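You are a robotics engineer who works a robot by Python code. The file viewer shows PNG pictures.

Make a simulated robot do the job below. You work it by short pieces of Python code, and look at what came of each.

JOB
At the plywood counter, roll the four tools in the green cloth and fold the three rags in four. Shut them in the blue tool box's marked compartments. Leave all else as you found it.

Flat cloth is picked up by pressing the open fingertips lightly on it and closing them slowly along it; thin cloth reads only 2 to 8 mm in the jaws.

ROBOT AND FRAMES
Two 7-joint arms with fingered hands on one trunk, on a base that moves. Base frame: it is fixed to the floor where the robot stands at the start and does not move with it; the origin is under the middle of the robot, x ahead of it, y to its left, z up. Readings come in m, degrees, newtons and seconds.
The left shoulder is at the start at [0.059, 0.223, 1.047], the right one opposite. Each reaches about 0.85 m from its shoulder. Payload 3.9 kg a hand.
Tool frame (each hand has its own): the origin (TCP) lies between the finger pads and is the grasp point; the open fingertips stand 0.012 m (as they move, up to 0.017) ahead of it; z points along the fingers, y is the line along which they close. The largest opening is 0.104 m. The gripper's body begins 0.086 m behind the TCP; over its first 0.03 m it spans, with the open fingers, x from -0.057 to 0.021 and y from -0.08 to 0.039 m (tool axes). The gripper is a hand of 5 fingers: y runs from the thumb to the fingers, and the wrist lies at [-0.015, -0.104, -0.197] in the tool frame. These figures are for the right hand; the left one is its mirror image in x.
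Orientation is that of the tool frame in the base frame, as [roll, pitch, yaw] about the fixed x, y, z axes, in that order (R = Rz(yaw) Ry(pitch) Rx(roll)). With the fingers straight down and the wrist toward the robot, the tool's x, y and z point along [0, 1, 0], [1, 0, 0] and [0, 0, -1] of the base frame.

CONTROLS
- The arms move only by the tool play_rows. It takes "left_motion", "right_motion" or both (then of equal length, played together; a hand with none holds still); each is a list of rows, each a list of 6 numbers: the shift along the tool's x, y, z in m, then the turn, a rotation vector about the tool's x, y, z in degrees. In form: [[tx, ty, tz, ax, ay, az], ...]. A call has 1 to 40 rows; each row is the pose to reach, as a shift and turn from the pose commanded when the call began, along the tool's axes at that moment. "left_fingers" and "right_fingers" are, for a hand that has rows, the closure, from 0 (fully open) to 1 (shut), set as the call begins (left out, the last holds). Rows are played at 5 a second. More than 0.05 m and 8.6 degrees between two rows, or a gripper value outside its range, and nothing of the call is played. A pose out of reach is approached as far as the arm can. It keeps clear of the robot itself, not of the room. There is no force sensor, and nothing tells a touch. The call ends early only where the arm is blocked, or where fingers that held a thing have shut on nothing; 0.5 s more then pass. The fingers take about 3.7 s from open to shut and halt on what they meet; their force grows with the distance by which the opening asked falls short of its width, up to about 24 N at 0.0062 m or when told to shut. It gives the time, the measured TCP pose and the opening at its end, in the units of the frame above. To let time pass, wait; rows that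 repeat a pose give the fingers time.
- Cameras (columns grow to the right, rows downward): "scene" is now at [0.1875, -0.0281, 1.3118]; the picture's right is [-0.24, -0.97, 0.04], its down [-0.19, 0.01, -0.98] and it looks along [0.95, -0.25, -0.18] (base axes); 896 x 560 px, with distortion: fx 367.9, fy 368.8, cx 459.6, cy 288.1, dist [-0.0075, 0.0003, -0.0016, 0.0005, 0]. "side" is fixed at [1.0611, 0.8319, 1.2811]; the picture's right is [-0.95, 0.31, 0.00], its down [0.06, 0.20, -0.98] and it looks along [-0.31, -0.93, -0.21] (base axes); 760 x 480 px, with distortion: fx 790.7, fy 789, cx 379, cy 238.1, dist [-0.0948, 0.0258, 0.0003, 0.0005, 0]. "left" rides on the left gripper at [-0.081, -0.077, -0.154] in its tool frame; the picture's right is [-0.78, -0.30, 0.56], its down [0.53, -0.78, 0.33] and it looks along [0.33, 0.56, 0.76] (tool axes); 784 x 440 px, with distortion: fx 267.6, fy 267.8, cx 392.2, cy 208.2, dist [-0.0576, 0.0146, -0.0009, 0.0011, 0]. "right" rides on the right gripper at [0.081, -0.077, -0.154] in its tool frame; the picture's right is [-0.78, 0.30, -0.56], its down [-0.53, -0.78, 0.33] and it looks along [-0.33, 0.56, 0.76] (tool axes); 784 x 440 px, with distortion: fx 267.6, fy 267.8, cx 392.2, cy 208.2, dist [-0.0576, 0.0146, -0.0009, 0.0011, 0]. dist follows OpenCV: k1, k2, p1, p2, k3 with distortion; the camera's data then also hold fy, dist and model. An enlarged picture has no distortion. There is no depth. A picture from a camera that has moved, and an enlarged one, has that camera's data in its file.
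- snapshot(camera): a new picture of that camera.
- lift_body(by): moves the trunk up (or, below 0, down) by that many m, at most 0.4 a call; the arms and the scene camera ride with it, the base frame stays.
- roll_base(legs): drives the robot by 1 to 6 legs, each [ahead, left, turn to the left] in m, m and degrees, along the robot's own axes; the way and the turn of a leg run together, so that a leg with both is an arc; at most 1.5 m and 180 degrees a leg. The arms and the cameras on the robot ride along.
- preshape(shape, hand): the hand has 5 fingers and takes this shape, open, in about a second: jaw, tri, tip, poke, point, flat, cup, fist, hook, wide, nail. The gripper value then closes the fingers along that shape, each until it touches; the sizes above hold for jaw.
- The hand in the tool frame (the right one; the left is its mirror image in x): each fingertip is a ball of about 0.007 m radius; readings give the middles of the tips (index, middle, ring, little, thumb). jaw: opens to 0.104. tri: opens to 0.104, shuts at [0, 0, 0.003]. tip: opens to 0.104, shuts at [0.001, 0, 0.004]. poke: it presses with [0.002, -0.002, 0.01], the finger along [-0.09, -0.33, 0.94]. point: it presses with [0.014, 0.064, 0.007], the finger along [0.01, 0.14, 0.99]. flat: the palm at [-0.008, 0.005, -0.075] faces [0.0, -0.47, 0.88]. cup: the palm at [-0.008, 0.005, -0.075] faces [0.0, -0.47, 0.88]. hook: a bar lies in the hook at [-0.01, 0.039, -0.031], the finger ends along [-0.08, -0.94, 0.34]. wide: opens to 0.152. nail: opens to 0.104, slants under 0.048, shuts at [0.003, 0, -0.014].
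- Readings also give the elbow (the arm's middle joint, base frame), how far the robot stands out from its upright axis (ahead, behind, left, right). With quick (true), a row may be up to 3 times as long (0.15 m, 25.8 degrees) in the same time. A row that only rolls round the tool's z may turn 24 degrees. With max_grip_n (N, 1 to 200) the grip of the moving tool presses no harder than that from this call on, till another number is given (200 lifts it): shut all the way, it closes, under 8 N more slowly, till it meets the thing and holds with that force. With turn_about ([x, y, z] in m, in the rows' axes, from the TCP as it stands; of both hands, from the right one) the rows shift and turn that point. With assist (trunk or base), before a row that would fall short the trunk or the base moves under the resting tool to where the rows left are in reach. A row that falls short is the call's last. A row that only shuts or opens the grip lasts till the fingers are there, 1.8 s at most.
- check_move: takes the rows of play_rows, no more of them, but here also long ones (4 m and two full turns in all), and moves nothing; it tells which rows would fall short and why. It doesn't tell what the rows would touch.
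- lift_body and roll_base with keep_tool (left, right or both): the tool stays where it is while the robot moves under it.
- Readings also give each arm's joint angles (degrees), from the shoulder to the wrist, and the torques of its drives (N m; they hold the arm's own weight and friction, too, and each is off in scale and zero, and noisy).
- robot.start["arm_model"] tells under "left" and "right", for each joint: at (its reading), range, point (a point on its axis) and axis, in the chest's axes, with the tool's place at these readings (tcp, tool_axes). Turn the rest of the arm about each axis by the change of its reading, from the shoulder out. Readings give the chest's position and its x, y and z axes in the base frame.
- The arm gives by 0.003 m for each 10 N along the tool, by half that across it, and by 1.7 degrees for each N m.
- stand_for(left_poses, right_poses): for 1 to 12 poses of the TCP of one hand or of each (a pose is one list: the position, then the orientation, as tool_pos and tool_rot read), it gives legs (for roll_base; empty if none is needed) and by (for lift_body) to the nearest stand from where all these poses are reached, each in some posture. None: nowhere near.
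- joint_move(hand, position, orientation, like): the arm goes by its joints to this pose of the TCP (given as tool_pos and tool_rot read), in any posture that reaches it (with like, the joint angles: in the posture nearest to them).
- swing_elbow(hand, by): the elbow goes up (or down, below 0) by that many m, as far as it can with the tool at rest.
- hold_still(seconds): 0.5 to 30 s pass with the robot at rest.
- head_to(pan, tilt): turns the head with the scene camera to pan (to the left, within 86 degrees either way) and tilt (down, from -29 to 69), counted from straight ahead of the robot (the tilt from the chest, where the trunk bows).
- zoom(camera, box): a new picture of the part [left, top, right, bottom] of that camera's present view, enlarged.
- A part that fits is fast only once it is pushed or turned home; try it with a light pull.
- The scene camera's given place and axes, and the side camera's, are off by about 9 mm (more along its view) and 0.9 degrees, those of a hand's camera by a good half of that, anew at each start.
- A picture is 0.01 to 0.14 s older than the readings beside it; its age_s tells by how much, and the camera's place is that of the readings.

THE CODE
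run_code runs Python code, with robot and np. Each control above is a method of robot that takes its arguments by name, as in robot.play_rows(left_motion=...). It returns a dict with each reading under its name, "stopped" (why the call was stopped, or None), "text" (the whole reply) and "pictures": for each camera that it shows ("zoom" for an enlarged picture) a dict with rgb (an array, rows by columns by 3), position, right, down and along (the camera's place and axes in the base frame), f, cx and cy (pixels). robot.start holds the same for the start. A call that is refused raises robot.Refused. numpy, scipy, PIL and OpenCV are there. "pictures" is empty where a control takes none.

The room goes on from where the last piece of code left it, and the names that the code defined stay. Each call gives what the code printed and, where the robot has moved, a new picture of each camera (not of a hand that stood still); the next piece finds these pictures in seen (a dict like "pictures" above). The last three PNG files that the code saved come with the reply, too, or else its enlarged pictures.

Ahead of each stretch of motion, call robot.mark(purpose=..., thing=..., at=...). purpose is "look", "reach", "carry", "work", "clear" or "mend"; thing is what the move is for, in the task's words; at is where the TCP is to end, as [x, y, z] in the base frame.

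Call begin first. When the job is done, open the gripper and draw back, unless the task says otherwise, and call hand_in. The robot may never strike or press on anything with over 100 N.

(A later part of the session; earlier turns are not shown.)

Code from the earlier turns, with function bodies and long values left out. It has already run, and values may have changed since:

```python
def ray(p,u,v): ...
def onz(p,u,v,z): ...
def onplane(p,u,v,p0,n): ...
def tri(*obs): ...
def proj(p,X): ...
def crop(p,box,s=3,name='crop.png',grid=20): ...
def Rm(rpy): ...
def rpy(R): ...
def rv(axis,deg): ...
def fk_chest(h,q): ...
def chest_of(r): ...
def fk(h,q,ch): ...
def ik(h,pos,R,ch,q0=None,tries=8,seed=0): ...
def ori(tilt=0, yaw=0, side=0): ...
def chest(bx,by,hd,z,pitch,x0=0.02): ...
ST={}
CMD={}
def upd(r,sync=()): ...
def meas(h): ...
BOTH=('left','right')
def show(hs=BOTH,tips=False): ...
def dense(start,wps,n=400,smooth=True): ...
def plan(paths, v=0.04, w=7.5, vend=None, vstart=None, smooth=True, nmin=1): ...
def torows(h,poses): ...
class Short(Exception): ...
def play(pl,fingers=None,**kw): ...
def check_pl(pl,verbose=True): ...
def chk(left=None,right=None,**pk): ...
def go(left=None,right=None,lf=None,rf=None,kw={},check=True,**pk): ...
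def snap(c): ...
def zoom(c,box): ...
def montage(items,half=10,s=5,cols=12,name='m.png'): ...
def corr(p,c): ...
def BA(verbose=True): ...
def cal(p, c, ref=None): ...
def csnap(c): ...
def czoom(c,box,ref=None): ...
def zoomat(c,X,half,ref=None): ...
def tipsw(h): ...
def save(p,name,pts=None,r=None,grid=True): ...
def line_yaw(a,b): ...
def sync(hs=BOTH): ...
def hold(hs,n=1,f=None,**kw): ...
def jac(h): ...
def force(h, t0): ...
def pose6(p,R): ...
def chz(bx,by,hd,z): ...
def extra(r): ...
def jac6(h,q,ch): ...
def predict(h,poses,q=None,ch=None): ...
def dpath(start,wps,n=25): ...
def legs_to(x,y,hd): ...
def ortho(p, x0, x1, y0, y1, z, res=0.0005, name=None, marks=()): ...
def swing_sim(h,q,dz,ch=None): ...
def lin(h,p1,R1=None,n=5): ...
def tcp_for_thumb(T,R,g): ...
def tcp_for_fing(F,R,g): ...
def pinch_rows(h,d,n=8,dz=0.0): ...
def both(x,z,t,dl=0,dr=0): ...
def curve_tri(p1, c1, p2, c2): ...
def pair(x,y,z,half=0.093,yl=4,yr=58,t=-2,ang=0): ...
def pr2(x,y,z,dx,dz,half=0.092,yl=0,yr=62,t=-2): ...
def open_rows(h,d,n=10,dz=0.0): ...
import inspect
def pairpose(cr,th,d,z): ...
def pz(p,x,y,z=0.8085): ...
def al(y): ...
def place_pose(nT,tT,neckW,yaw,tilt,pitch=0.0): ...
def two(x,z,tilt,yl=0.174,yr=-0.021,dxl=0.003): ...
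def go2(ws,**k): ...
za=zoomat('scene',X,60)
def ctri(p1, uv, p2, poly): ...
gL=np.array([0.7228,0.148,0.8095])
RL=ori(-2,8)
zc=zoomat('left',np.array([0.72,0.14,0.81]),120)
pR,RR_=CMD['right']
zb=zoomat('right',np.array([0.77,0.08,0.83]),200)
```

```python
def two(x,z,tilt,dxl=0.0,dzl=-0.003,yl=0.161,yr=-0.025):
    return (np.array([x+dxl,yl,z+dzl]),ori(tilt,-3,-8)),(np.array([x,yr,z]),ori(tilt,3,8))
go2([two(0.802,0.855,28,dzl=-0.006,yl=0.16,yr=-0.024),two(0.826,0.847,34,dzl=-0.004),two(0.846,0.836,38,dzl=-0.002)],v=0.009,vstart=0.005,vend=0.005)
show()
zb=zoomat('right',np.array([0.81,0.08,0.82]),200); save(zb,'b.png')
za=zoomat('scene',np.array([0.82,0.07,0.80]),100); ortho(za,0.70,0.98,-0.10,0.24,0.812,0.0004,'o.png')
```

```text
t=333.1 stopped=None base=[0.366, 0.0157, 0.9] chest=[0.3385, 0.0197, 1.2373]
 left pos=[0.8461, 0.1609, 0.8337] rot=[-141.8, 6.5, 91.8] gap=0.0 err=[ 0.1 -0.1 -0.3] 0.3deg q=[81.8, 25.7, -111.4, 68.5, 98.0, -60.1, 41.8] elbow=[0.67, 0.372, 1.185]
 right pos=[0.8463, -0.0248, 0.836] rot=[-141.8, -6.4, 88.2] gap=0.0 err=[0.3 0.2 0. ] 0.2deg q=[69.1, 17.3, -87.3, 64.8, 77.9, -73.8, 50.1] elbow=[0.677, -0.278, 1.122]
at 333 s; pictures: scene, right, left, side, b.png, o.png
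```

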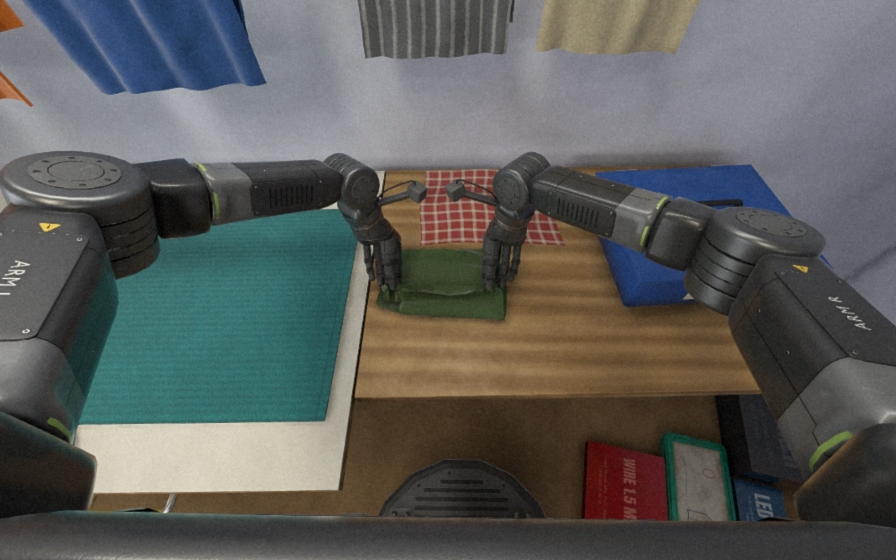

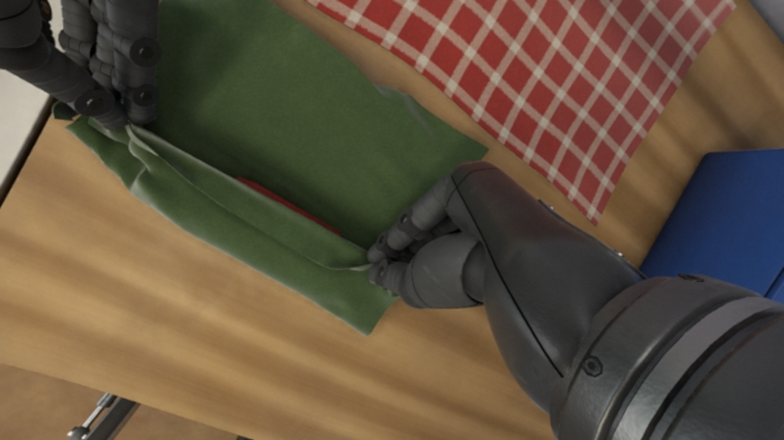

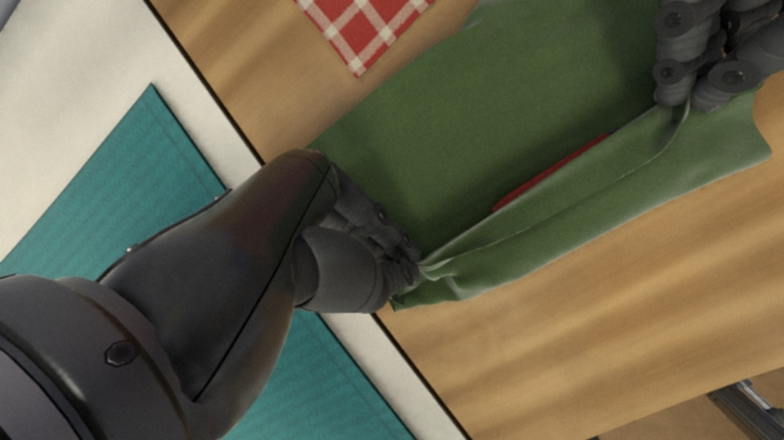

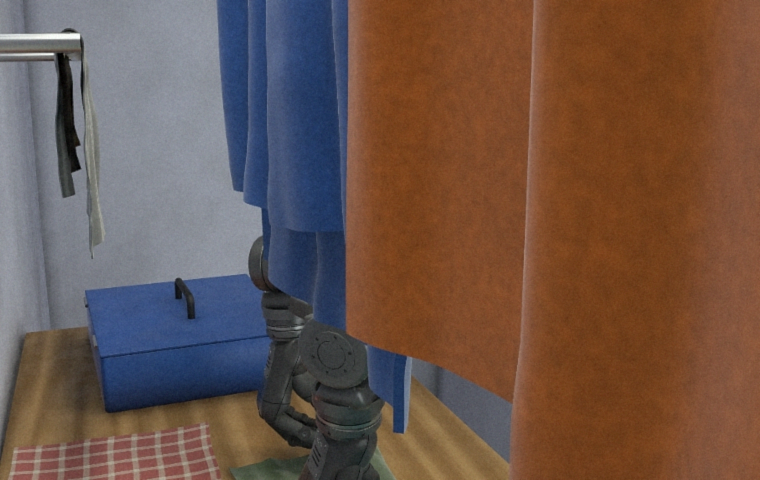

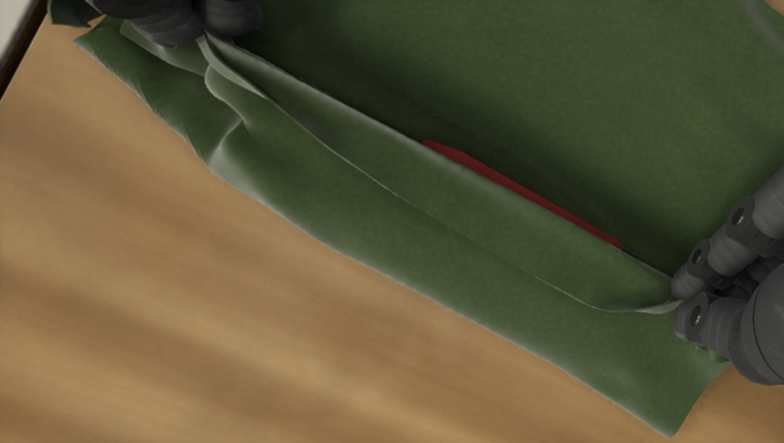

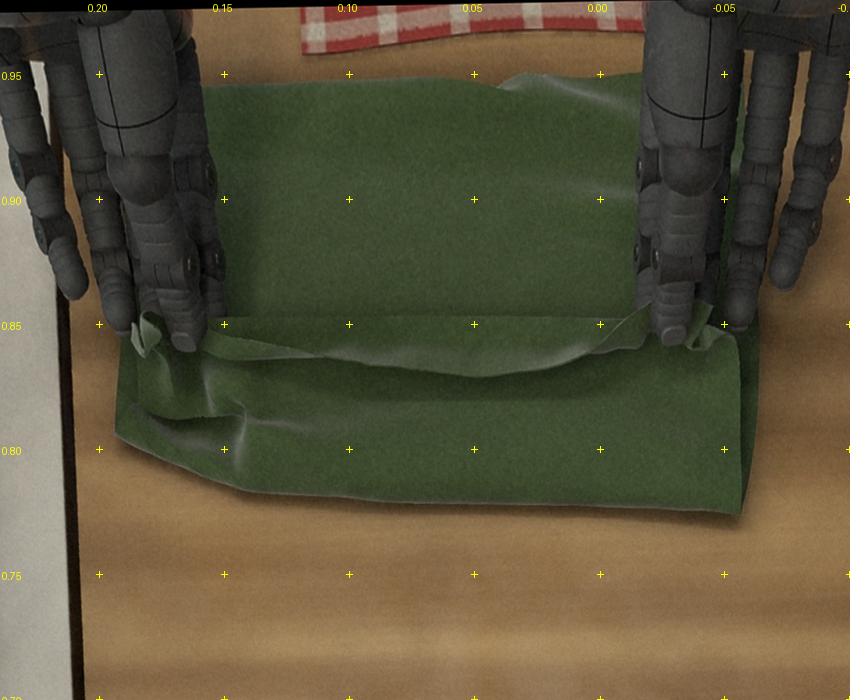

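```python
print(onz(zb,432,141,0.812),onz(zb,520,178,0.812),onz(zb,615,240,0.812))
pl_=zoomat('left',np.array([0.83,0.06,0.82]),150); save(pl_,'c.png')
print('fold',onz(zb,520,195,0.83),onz(zb,330,98,0.83))
show(tips=True)
```

```text
[0.8375 0.0897 0.812 ] [0.8424 0.0566 0.812 ] [0.8405 0.0128 0.812 ]
fold [0.8409 0.0515 0.83  ] [0.8369 0.1169 0.83  ]
t=333.1 stopped=None base=[0.366, 0.0157, 0.9] chest=[0.3385, 0.0197, 1.2373]
 left pos=[0.8461, 0.1609, 0.8337] rot=[-141.8, 6.5, 91.8] gap=0.0 err=[ 0.1 -0.1 -0.3] 0.3deg q=[81.8, 25.7, -111.4, 68.5, 98.0, -60.1, 41.8] elbow=[0.67, 0.372, 1.185]
   tips=[[0.8458, 0.154, 0.8295], [0.8421, 0.1732, 0.8295], [0.8458, 0.1893, 0.8299], [0.8527, 0.2048, 0.8386], [0.8384, 0.1617, 0.8345]] tq=[25.95, 1.78, 4.43, -1.11, -0.03, 0.19, 0.1]
 right pos=[0.8463, -0.0248, 0.836] rot=[-141.8, -6.4, 88.2] gap=0.0 err=[0.3 0.2 0. ] 0.2deg q=[69.1, 17.3, -87.3, 64.8, 77.9, -73.8, 50.1] elbow=[0.677, -0.278, 1.122]
   tips=[[0.8469, -0.0177, 0.8312], [0.8436, -0.0348, 0.8307], [0.8445, -0.0523, 0.8325], [0.8552, -0.0683, 0.8403], [0.8384, -0.0241, 0.8367]] tq=[24.51, 0.57, 4.54, 0.55, -0.1, 0.25, 0.12]
at 333 s; pictures: c.png
```

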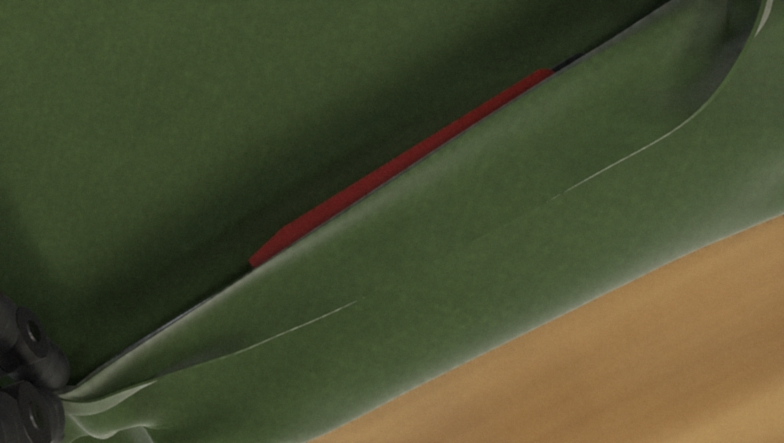

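```python
def two(x,z,tilt,s=5,yw=5,yl=0.163,yr=-0.027):
    return (np.array([x,yl,z]),ori(tilt,-yw,-s)),(np.array([x,yr,z]),ori(tilt,yw,s))
robot.mark(purpose='work',thing='green cloth',at=[0.83,-0.027,0.813])
go2([two(0.853,0.828,31,s=7,yw=4,yl=0.162,yr=-0.026),two(0.856,0.8185,22)],v=0.007,vstart=0.004,vend=0.004)
t0={h:ST[h+'_joint torques'] for h in BOTH}
w_=two(0.8555,0.8115,22); play({'left':lin('left',*w_[0],n=3),'right':lin('right',*w_[1],n=3)})
show(tips=True); print([np.round(force(h,t0[h]),1) for h in BOTH])
go2([two(0.830,0.8115,22)],v=0.007,vstart=0.004,vend=0.004)
show()
zb=zoomat('right',np.array([0.82,0.08,0.82]),200); save(zb,'b.png')
za=zoomat('scene',np.array([0.82,0.07,0.80]),100); ortho(za,0.70,0.98,-0.10,0.24,0.803,0.0004,'o.png')
```

```text
t=335.4 stopped=None base=[0.366, 0.0157, 0.9] chest=[0.3374, 0.0196, 1.2363]
 left pos=[0.856, 0.1633, 0.8133] rot=[-158.1, 4.5, 86.7] gap=0.0 err=[0.5 0.3 1.8] 0.3deg q=[84.0, 29.1, -118.2, 81.2, 76.7, -45.6, 58.0] elbow=[0.663, 0.39, 1.194]
   tips=[[0.8565, 0.1565, 0.8089], [0.8541, 0.1759, 0.8086], [0.8583, 0.1917, 0.8107], [0.8634, 0.2065, 0.8215], [0.8484, 0.1645, 0.812]] tq=[20.32, 1.27, 4.81, -2.23, -0.18, 0.19, -0.07]
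 right pos=[0.8559, -0.0266, 0.8136] rot=[-157.6, -4.8, 93.0] gap=0.0 err=[0.4 0.4 2.1] 0.4deg q=[67.5, 21.5, -91.4, 76.9, 60.5, -64.0, 60.0] elbow=[0.667, -0.301, 1.115]
   tips=[[0.856, -0.0202, 0.8096], [0.8553, -0.0368, 0.8081], [0.8565, -0.0543, 0.8106], [0.8655, -0.0694, 0.8216], [0.8476, -0.0277, 0.8125]] tq=[21.35, -0.03, 4.27, 0.01, -0.19, 0.16, -0.01]
[array([-1.2,  0.8,  6.2]), array([ 0.5, -0.9,  3.8])]
t=336.7 stopped=None base=[0.366, 0.0157, 0.9] chest=[0.3376, 0.0196, 1.2374]
 left pos=[0.8311, 0.1623, 0.8133] rot=[-158.2, 4.6, 86.7] gap=0.0 err=[ 1.1 -0.7  1.8] 0.3deg q=[84.3, 31.5, -118.9, 87.7, 71.5, -45.9, 64.1] elbow=[0.657, 0.403, 1.197]
 right pos=[0.8314, -0.0261, 0.8136] rot=[-157.7, -4.8, 93.0] gap=0.0 err=[1.4 0.9 2.1] 0.3deg q=[67.2, 23.8, -92.9, 83.4, 58.2, -64.7, 65.0] elbow=[0.662, -0.314, 1.116]
at 337 s; pictures: scene, right, left, side, b.png, o.png
```

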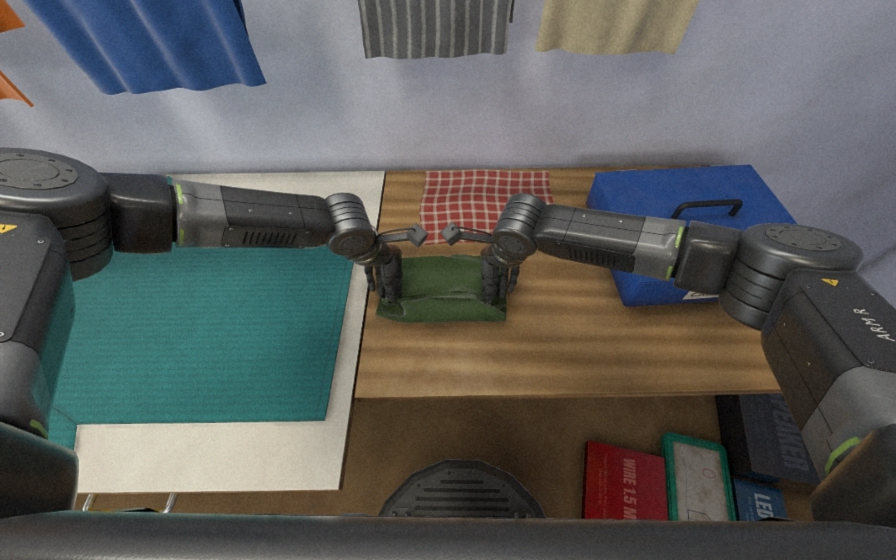

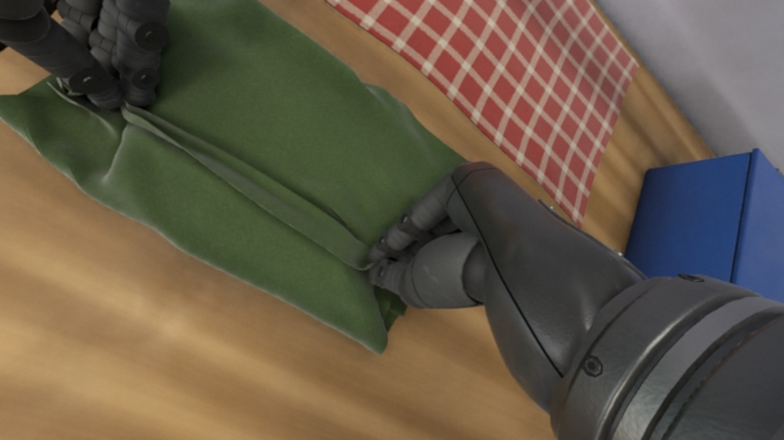

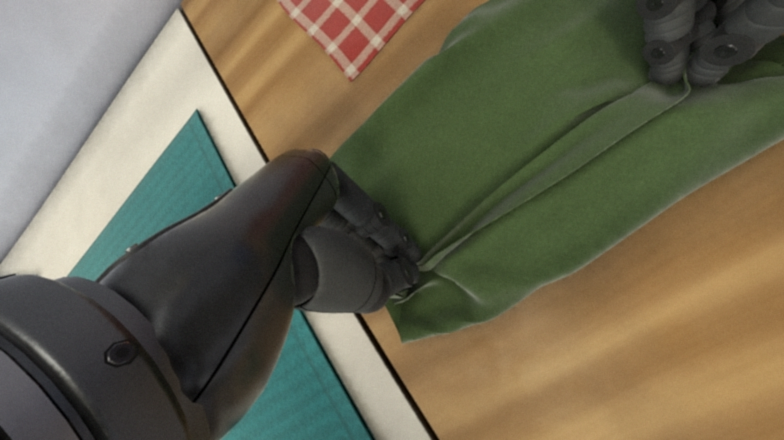

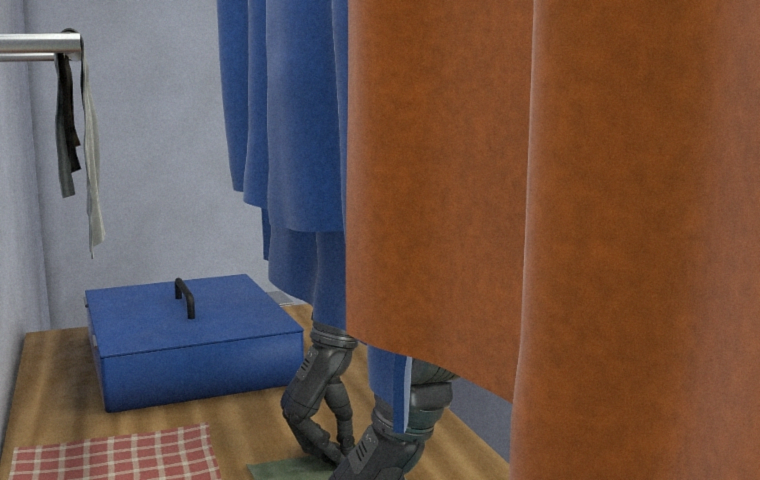

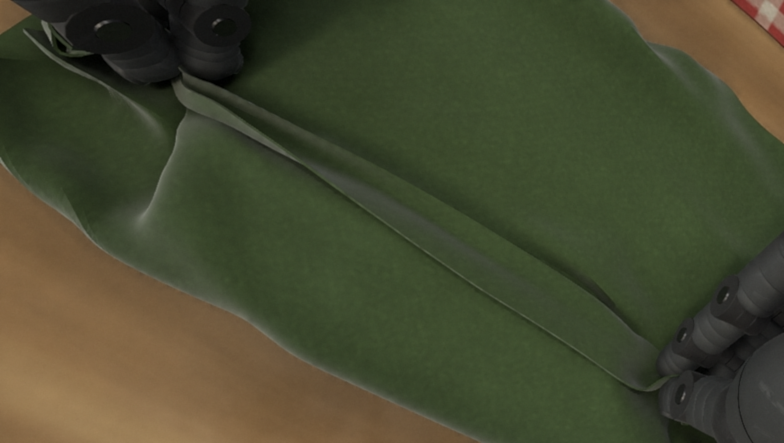

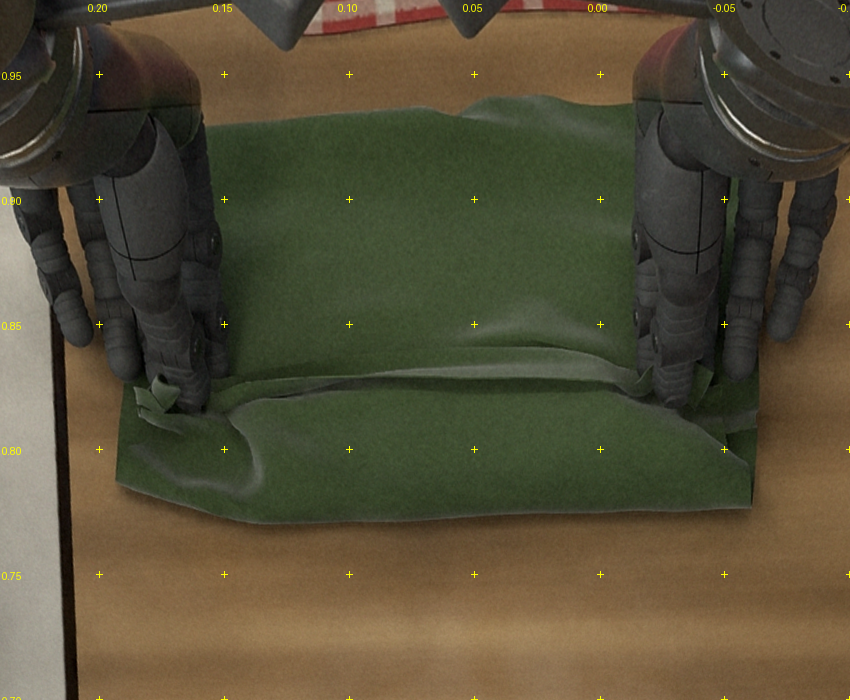

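```python
robot.mark(purpose='clear',thing='green cloth',at=[0.84,-0.027,0.865])
pl={h:lin(h,CMD[h][0]+[0.004,0,0.009],n=6) for h in BOTH}
play(pl,{h:0.66 for h in BOTH})
go(left=[(CMD['left'][0]+[0.008,0.004,0.045],ori(14,-6,-3))],right=[(CMD['right'][0]+[0.008,-0.004,0.045],ori(14,6,3))],vstart=0.008,vend=0.015)
show()
zb=zoomat('right',np.array([0.82,0.08,0.82]),200); save(zb,'b.png')
za=zoomat('scene',np.array([0.82,0.07,0.80]),100); ortho(za,0.70,0.98,-0.10,0.24,0.803,0.0004,'o.png')
zc=zoomat('side',np.array([0.84,-0.02,0.81]),110); save(zc,'c.png')
```

```text
t=339.6 stopped=None base=[0.366, 0.0157, 0.9] chest=[0.338, 0.0198, 1.2368]
 left pos=[0.8418, 0.1671, 0.8653] rot=[-166.1, 2.8, 85.0] gap=0.0366 err=[-0.2  0.1 -0.2] 0.3deg q=[90.8, 35.4, -119.3, 97.5, 62.1, -48.6, 72.0] elbow=[0.648, 0.422, 1.229]
 right pos=[0.8425, -0.0309, 0.8655] rot=[-166.0, -3.0, 95.2] gap=0.037 err=[0.5 0.1 0. ] 0.1deg q=[71.4, 27.4, -92.1, 93.5, 51.5, -68.4, 69.7] elbow=[0.664, -0.332, 1.139]
at 340 s; pictures: scene, right, left, side, b.png, o.png, c.png
```

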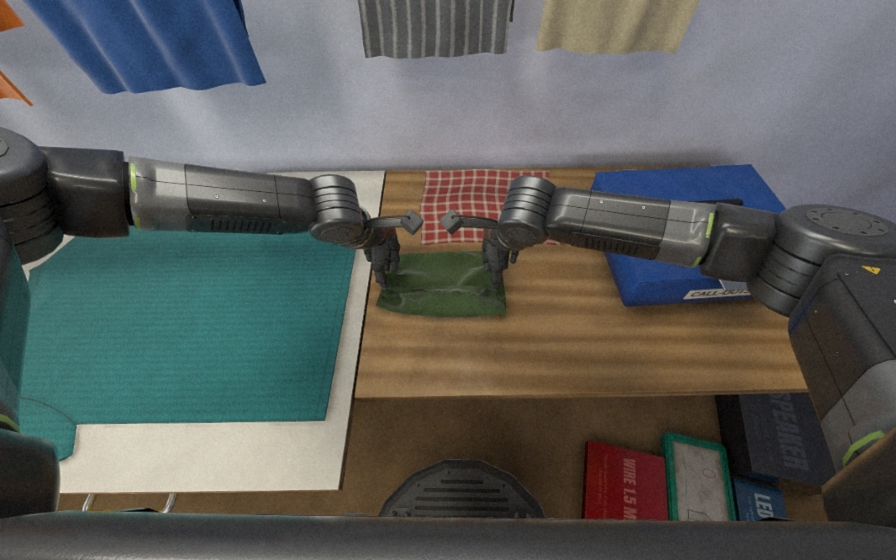

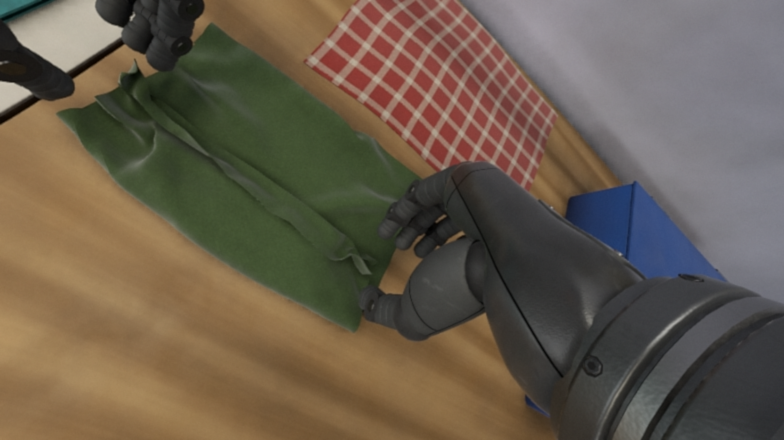

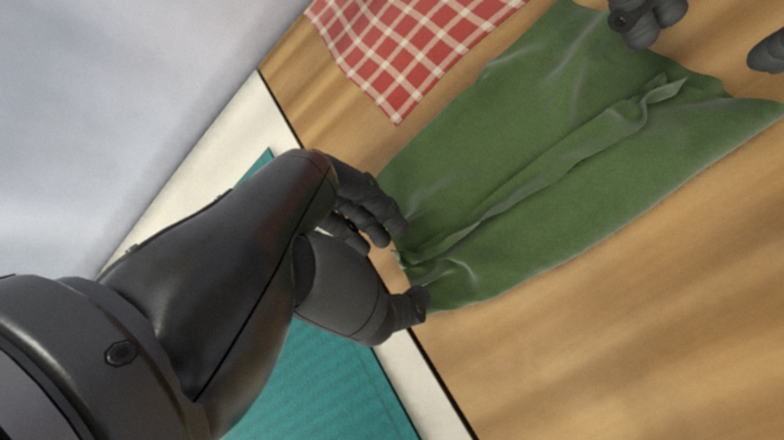

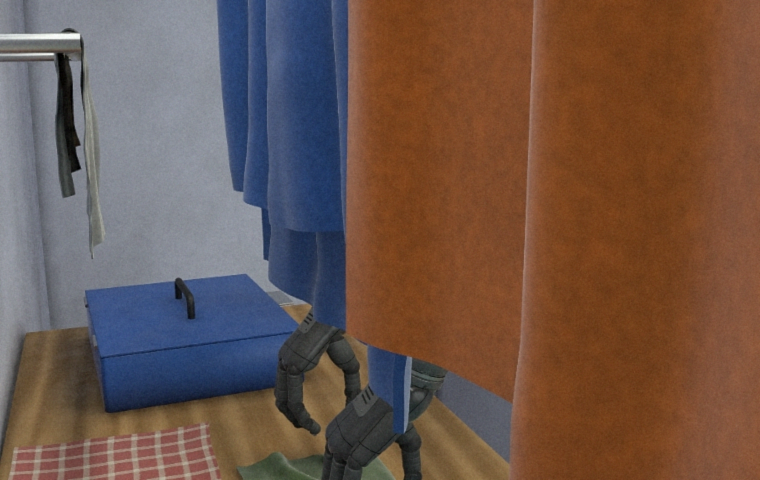

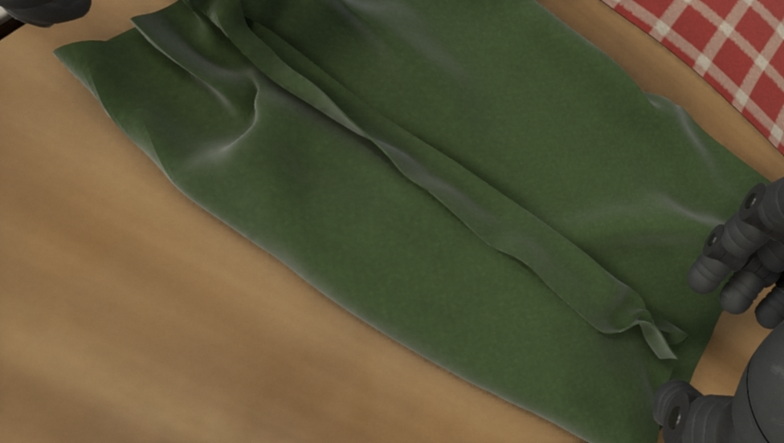

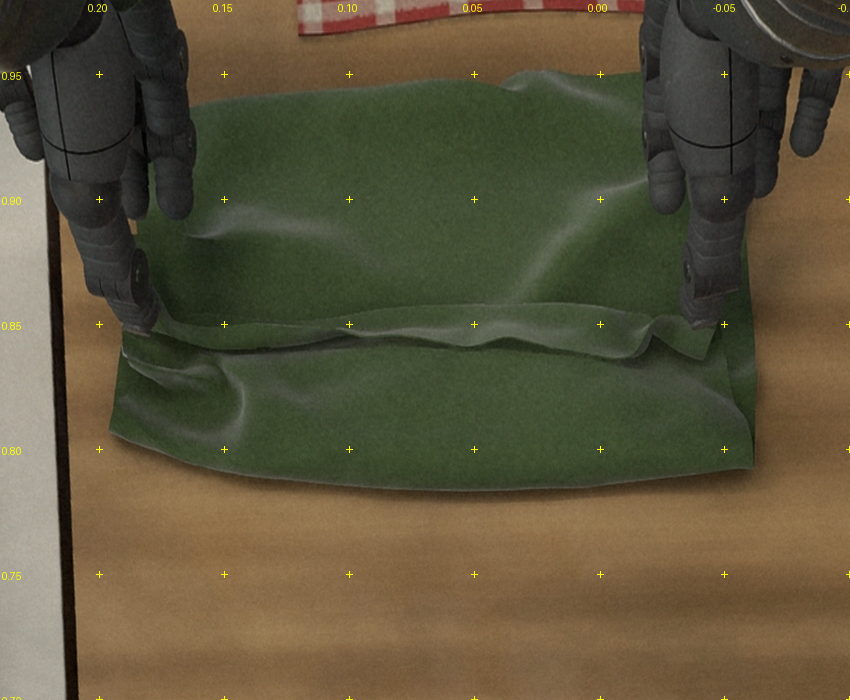

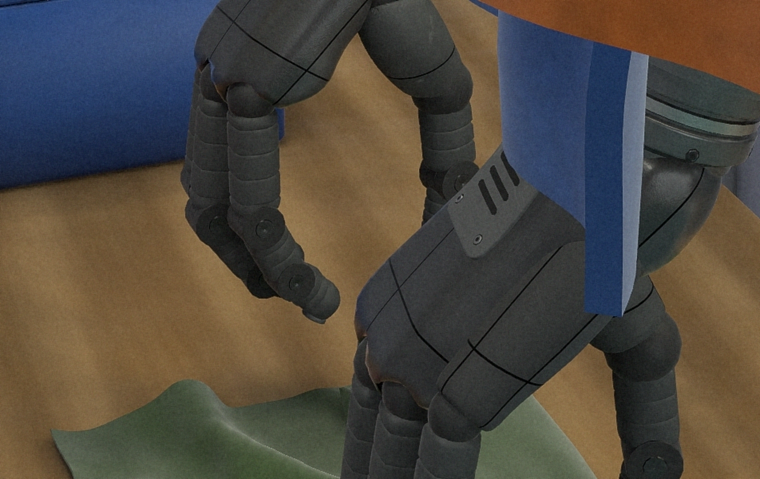

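```python
pr_=zoomat('right',np.array([0.91,0.16,0.805]),90); save(pr_,'a.png')
pl_=zoomat('left',np.array([0.93,-0.02,0.805]),100); save(pl_,'b.png')
za=zoomat('scene',np.array([0.92,0.05,0.80]),90); ortho(za,0.84,1.0,-0.10,0.22,0.803,0.0004,'o.png')
```

```text
at 340 s; pictures: a.png, b.png, o.png
```

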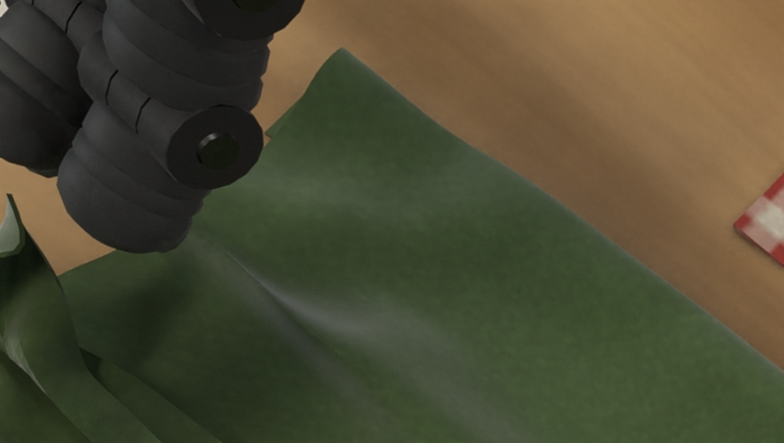

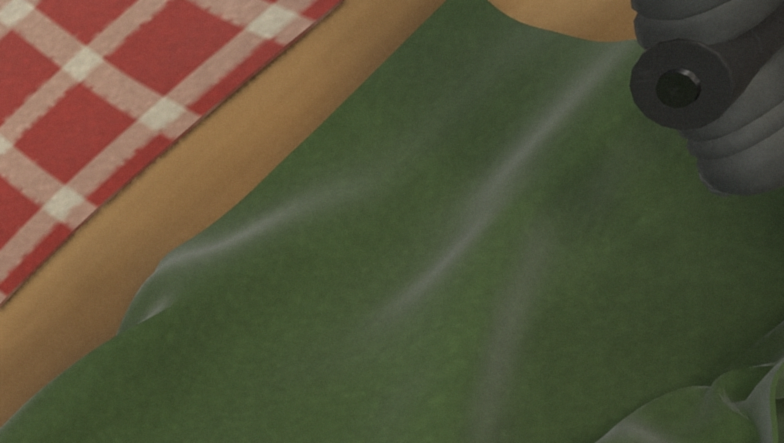

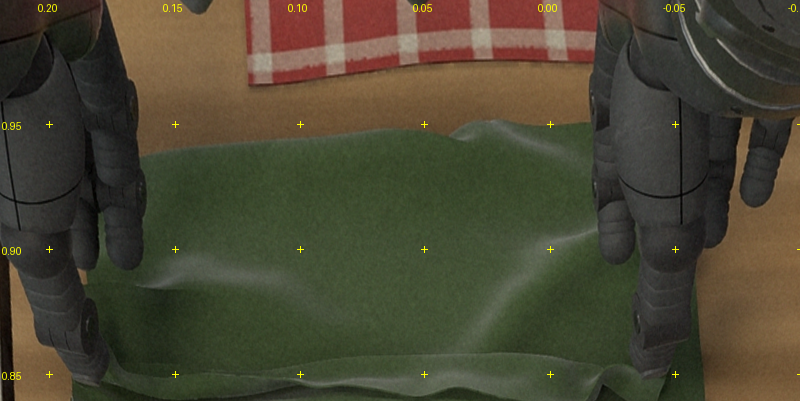

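```python
print(onz(pr_,342,48,0.805),onz(pr_,450,135,0.805),onz(pr_,267,135,0.802),onz(pl_,445,0,0.803),onz(pl_,300,150,0.803),'rag',onz(pl_,340,3,0.803))
gR=np.array([0.9372,-0.033,0.8092]); gL=np.array([0.9222,0.160,0.8092]); RR=ori(0,5,2); RL=ori(0,-3,-2)
robot.mark(purpose='reach',thing='green cloth',at=list(gR))
go(right=[(gR+[-0.02,0,0.045],ori(4,5,2)),(gR+[0,0,0.02],RR),(gR+[0,0,0.006],RR)],left=[(gL+[-0.02,0,0.045],ori(4,-4,-2)),(gL+[0,0,0.02],RL),(gL+[0,0,0.006],RL)],vend=0.005)
show(tips=True)
pr_=zoomat('right',np.array([0.94,-0.03,0.805]),110); save(pr_,'a.png')
pl_=zoomat('left',np.array([0.925,0.16,0.805]),110); save(pl_,'b.png')
```

```text
[0.9325 0.1916 0.805 ] [0.9332 0.168  0.805 ] [0.9081 0.1883 0.802 ] [ 0.9546 -0.0541  0.803 ] [ 0.9499 -0.0141  0.803 ] rag [ 0.9731 -0.0425  0.803 ]
t=341.9 stopped=None base=[0.366, 0.0157, 0.9] chest=[0.3383, 0.0198, 1.2374]
 left pos=[0.9218, 0.1602, 0.8148] rot=[179.8, 2.0, 86.9] gap=0.0366 err=[-0.4  0.2 -0.4] 0.2deg q=[80.3, 28.9, -116.9, 82.6, 38.9, -41.6, 84.9] elbow=[0.66, 0.389, 1.177]
   tips=[[0.9463, 0.1528, 0.8107], [0.947, 0.1696, 0.8101], [0.949, 0.1872, 0.8138], [0.953, 0.2022, 0.8262], [0.8963, 0.1614, 0.8114]] tq=[24.7, 1.09, 5.35, -1.22, -0.5, 0.11, 0.06]
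 right pos=[0.9375, -0.0327, 0.8158] rot=[-180.0, -2.2, 95.2] gap=0.037 err=[0.3 0.3 0.6] 0.3deg q=[66.3, 21.0, -93.3, 74.6, 35.3, -52.7, 70.3] elbow=[0.665, -0.298, 1.109]
   tips=[[0.962, -0.0237, 0.8119], [0.9635, -0.0413, 0.8118], [0.9662, -0.0573, 0.8144], [0.9679, -0.0734, 0.8273], [0.9116, -0.0346, 0.8123]] tq=[24.79, 0.49, 5.15, 0.48, -0.55, 0.29, 0.08]
at 342 s; pictures: scene, right, left, side, a.png, b.png
```

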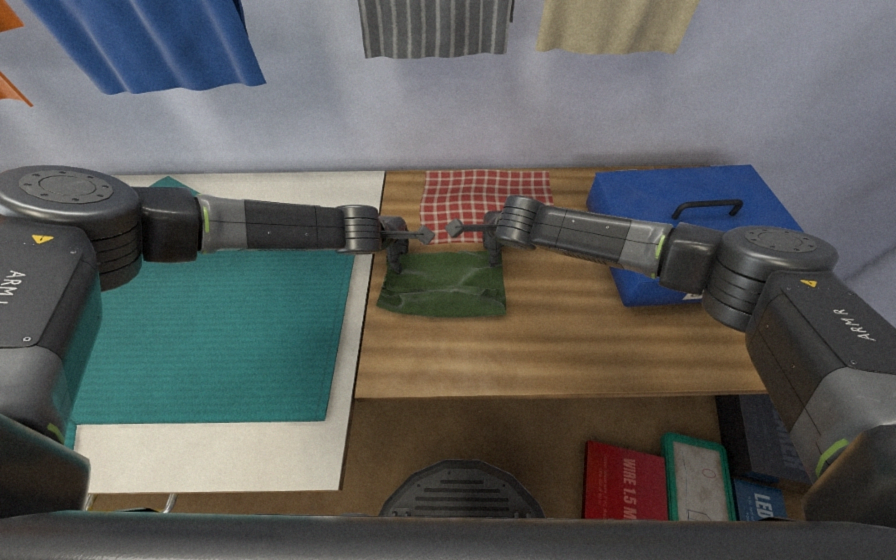

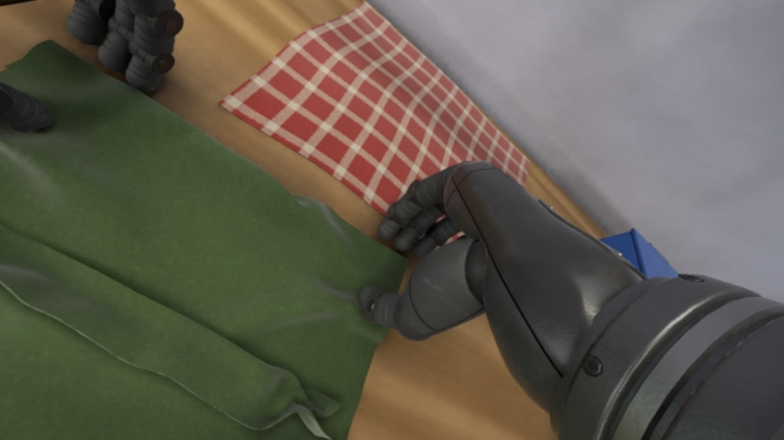

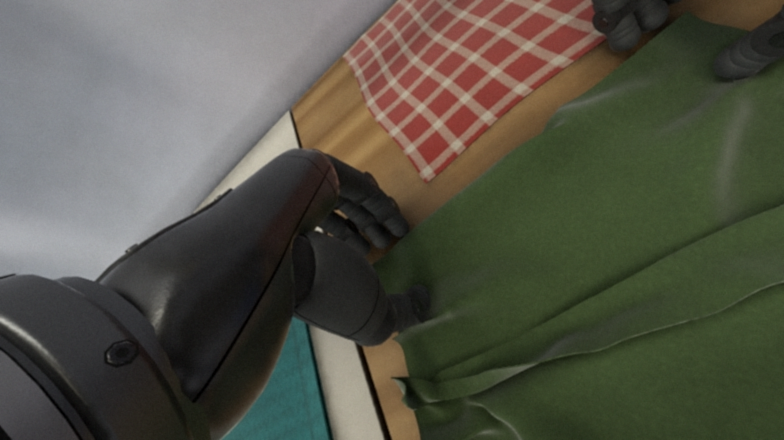

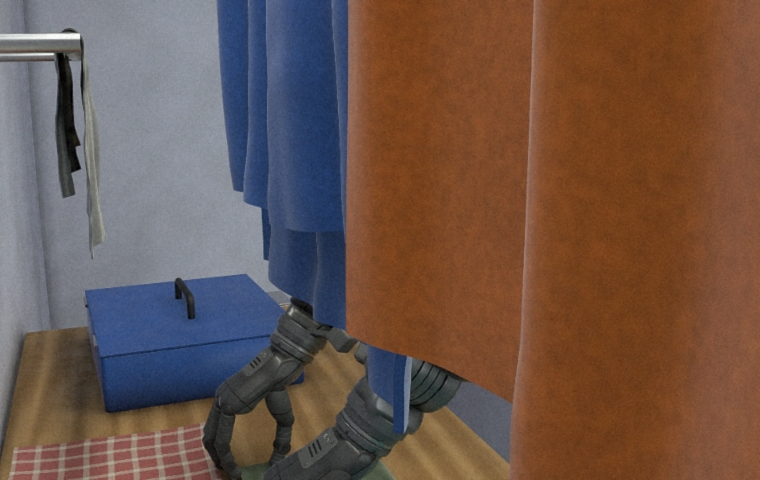

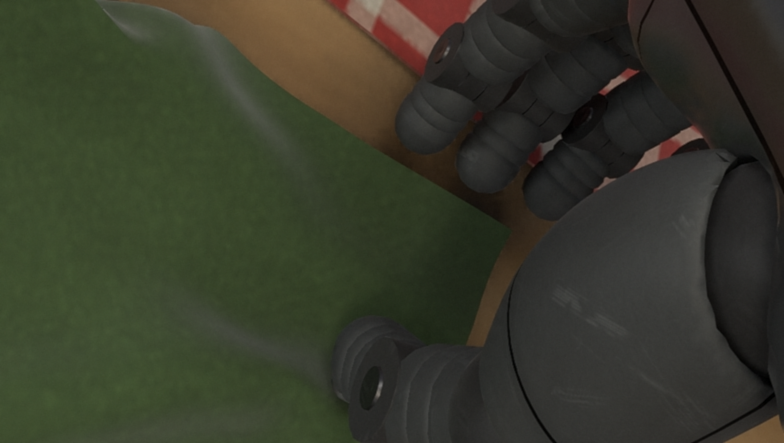

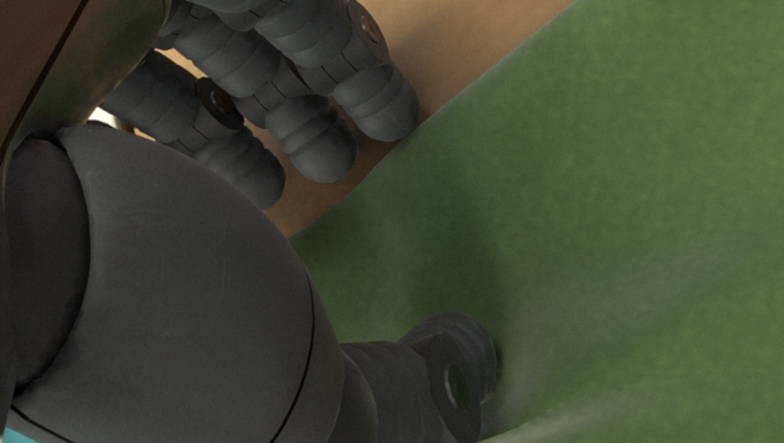

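```python
gR=gR+[-0.001,0,-0.0004]; gL=gL+[-0.001,0,-0.0002]
play({'right':lin('right',gR,n=2),'left':lin('left',gL,n=2)})
robot.mark(purpose='work',thing='green cloth',at=list(gR+[-0.019,0,0]))
play({h:pinch_rows(h,-0.019) for h in BOTH},{h:1.0 for h in BOTH},max_grip_n=20)
show(tips=True)
go(right=[(np.array([0.912,-0.034,0.824]),ori(-2,6,2)),(np.array([0.898,-0.033,0.846]),ori(-8,7,2))],left=[(np.array([0.897,0.160,0.822]),ori(-2,-4,-2)),(np.array([0.885,0.159,0.841]),ori(-8,-5,-2))],v=0.008,vstart=0.004,vend=0.006)
show()
zb=zoomat('right',np.array([0.89,0.07,0.83]),200); save(zb,'b.png')
```

```text
t=345.1 stopped=None base=[0.366, 0.0157, 0.9] chest=[0.3372, 0.0197, 1.2373]
 left pos=[0.904, 0.1606, 0.8128] rot=[179.6, 2.0, 86.9] gap=0.0 err=[ 1.8 -0.4  3.8] 0.4deg q=[79.2, 30.9, -116.1, 86.7, 35.2, -43.9, 87.4] elbow=[0.654, 0.399, 1.173]
   tips=[[0.9082, 0.1531, 0.8089], [0.9067, 0.171, 0.8083], [0.9057, 0.1888, 0.8104], [0.9082, 0.2035, 0.8236], [0.8951, 0.161, 0.8099]] tq=[18.69, 1.87, 3.58, 0.31, -0.04, -0.05, 0.0]
 right pos=[0.9186, -0.0342, 0.8126] rot=[179.8, -2.2, 95.2] gap=0.0 err=[1.3 0.5 3.8] 0.3deg q=[65.8, 22.9, -94.6, 79.3, 32.8, -54.1, 74.1] elbow=[0.661, -0.309, 1.108]
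   tips=[[0.923, -0.0265, 0.8083], [0.9211, -0.0462, 0.8076], [0.9216, -0.0623, 0.8104], [0.9248, -0.077, 0.8227], [0.9105, -0.0345, 0.8091]] tq=[19.0, 1.63, 3.6, 0.26, -0.11, 0.08, -0.02]
t=347.1 stopped=None base=[0.366, 0.0157, 0.9] chest=[0.3378, 0.0197, 1.2368]
 left pos=[0.8846, 0.1593, 0.841] rot=[171.7, 1.8, 84.7] gap=0.0 err=[-0.4  0.3  0. ] 0.3deg q=[78.8, 36.5, -114.7, 98.9, 19.7, -49.9, 96.1] elbow=[0.637, 0.427, 1.174]
 right pos=[0.8978, -0.0334, 0.8471] rot=[172.0, -2.0, 97.5] gap=0.0 err=[-0.2 -0.4  1.1] 0.2deg q=[65.1, 28.4, -93.8, 93.3, 20.6, -59.0, 81.1] elbow=[0.649, -0.338, 1.109]
at 347 s; pictures: scene, right, left, side, b.png
```

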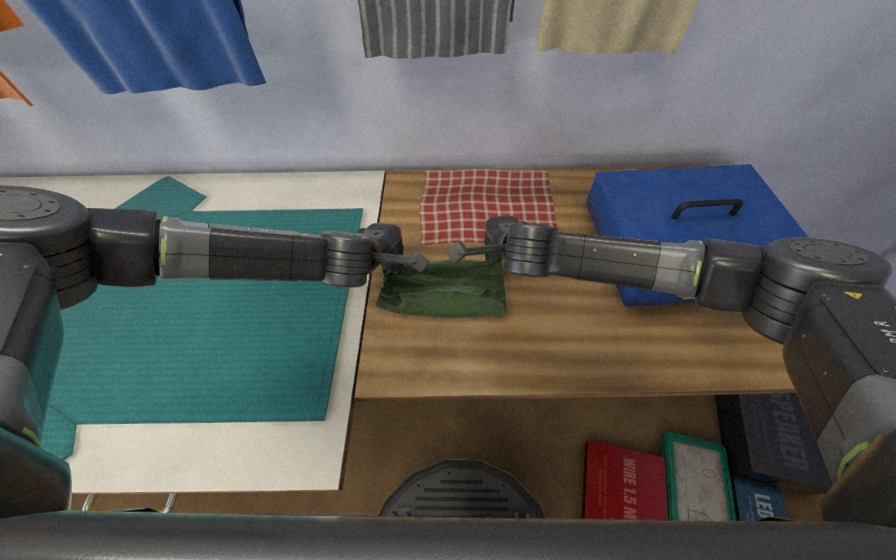

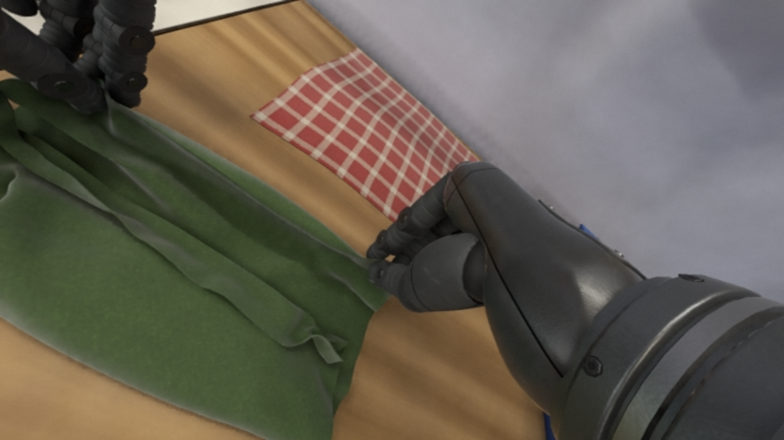

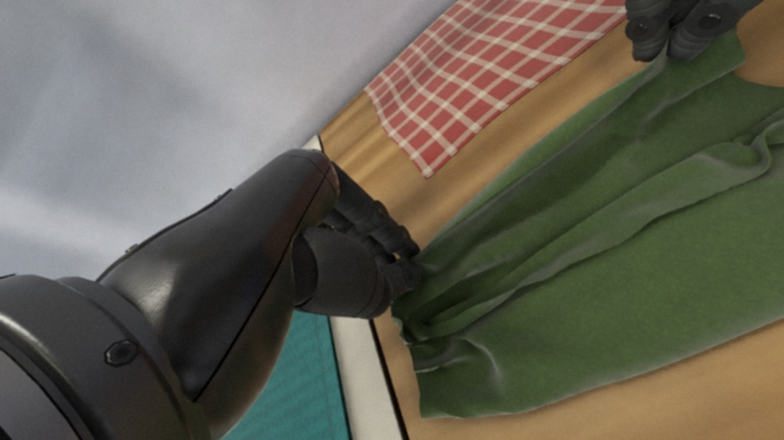

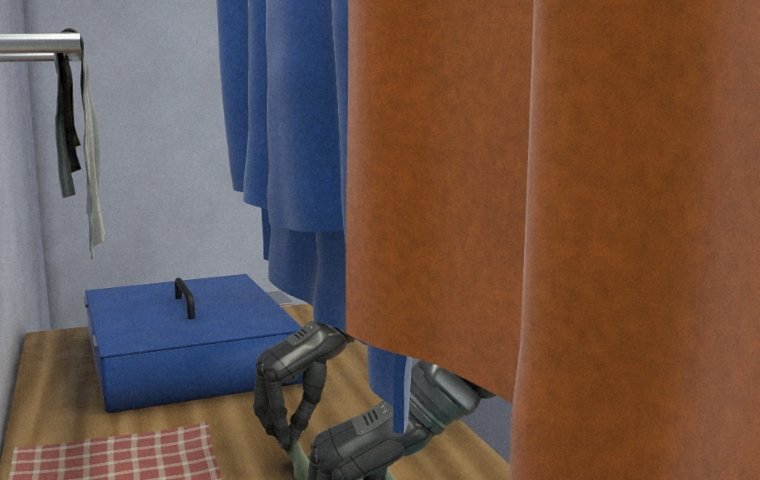

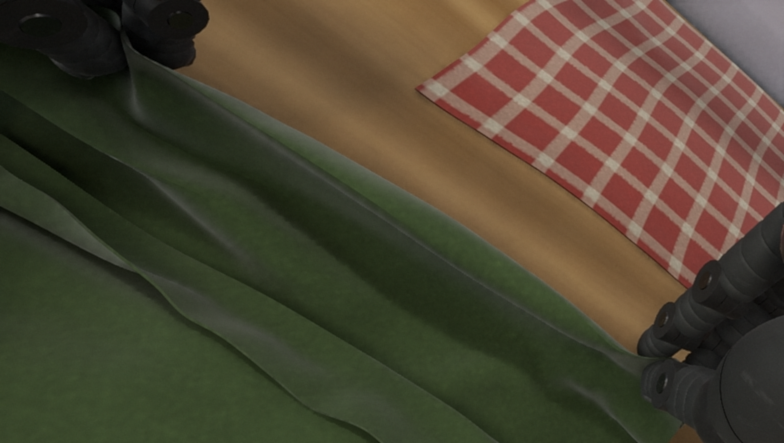

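```python
def two(x,z,tilt,dxl=-0.008,dzl=-0.005,yw=8,s=2,yl=0.160,yr=-0.034):
    return (np.array([x+dxl,yl,z+dzl]),ori(tilt,-yw,-s)),(np.array([x,yr,z]),ori(tilt,yw,s))
robot.mark(purpose='work',thing='green cloth',at=[0.78,-0.034,0.84])
go2([two(0.872,0.870,-16,dzl=-0.009,yw=7),two(0.838,0.874,-24,dxl=-0.004,dzl=-0.009),two(0.805,0.860,-30,dxl=0,dzl=-0.006),two(0.785,0.845,-33,dxl=0,dzl=-0.004)],v=0.010,vstart=0.005,vend=0.005)
show()
zb=zoomat('right',np.array([0.81,0.07,0.83]),220); save(zb,'b.png')
za=zoomat('scene',np.array([0.82,0.07,0.80]),100); ortho(za,0.70,0.98,-0.10,0.24,0.815,0.0004,'o.png')
zc=zoomat('side',np.array([0.82,-0.02,0.82]),110); save(zc,'c.png')
```

```text
t=351.0 stopped=None base=[0.366, 0.0157, 0.9] chest=[0.3363, 0.0198, 1.237]
 left pos=[0.7842, 0.1605, 0.8409] rot=[147.0, 1.7, 80.9] gap=0.0 err=[-0.8  0.5 -0.1] 0.0deg q=[59.4, 45.9, -116.4, 116.9, -33.9, -70.9, 115.7] elbow=[0.572, 0.468, 1.105]
 right pos=[0.7851, -0.0341, 0.8459] rot=[147.2, -1.6, 99.1] gap=0.0 err=[ 0.1 -0.1  0.9] 0.2deg q=[48.1, 34.9, -101.7, 114.4, -30.5, -76.6, 102.6] elbow=[0.585, -0.372, 1.046]
at 351 s; pictures: scene, right, left, side, b.png, o.png, c.png
```

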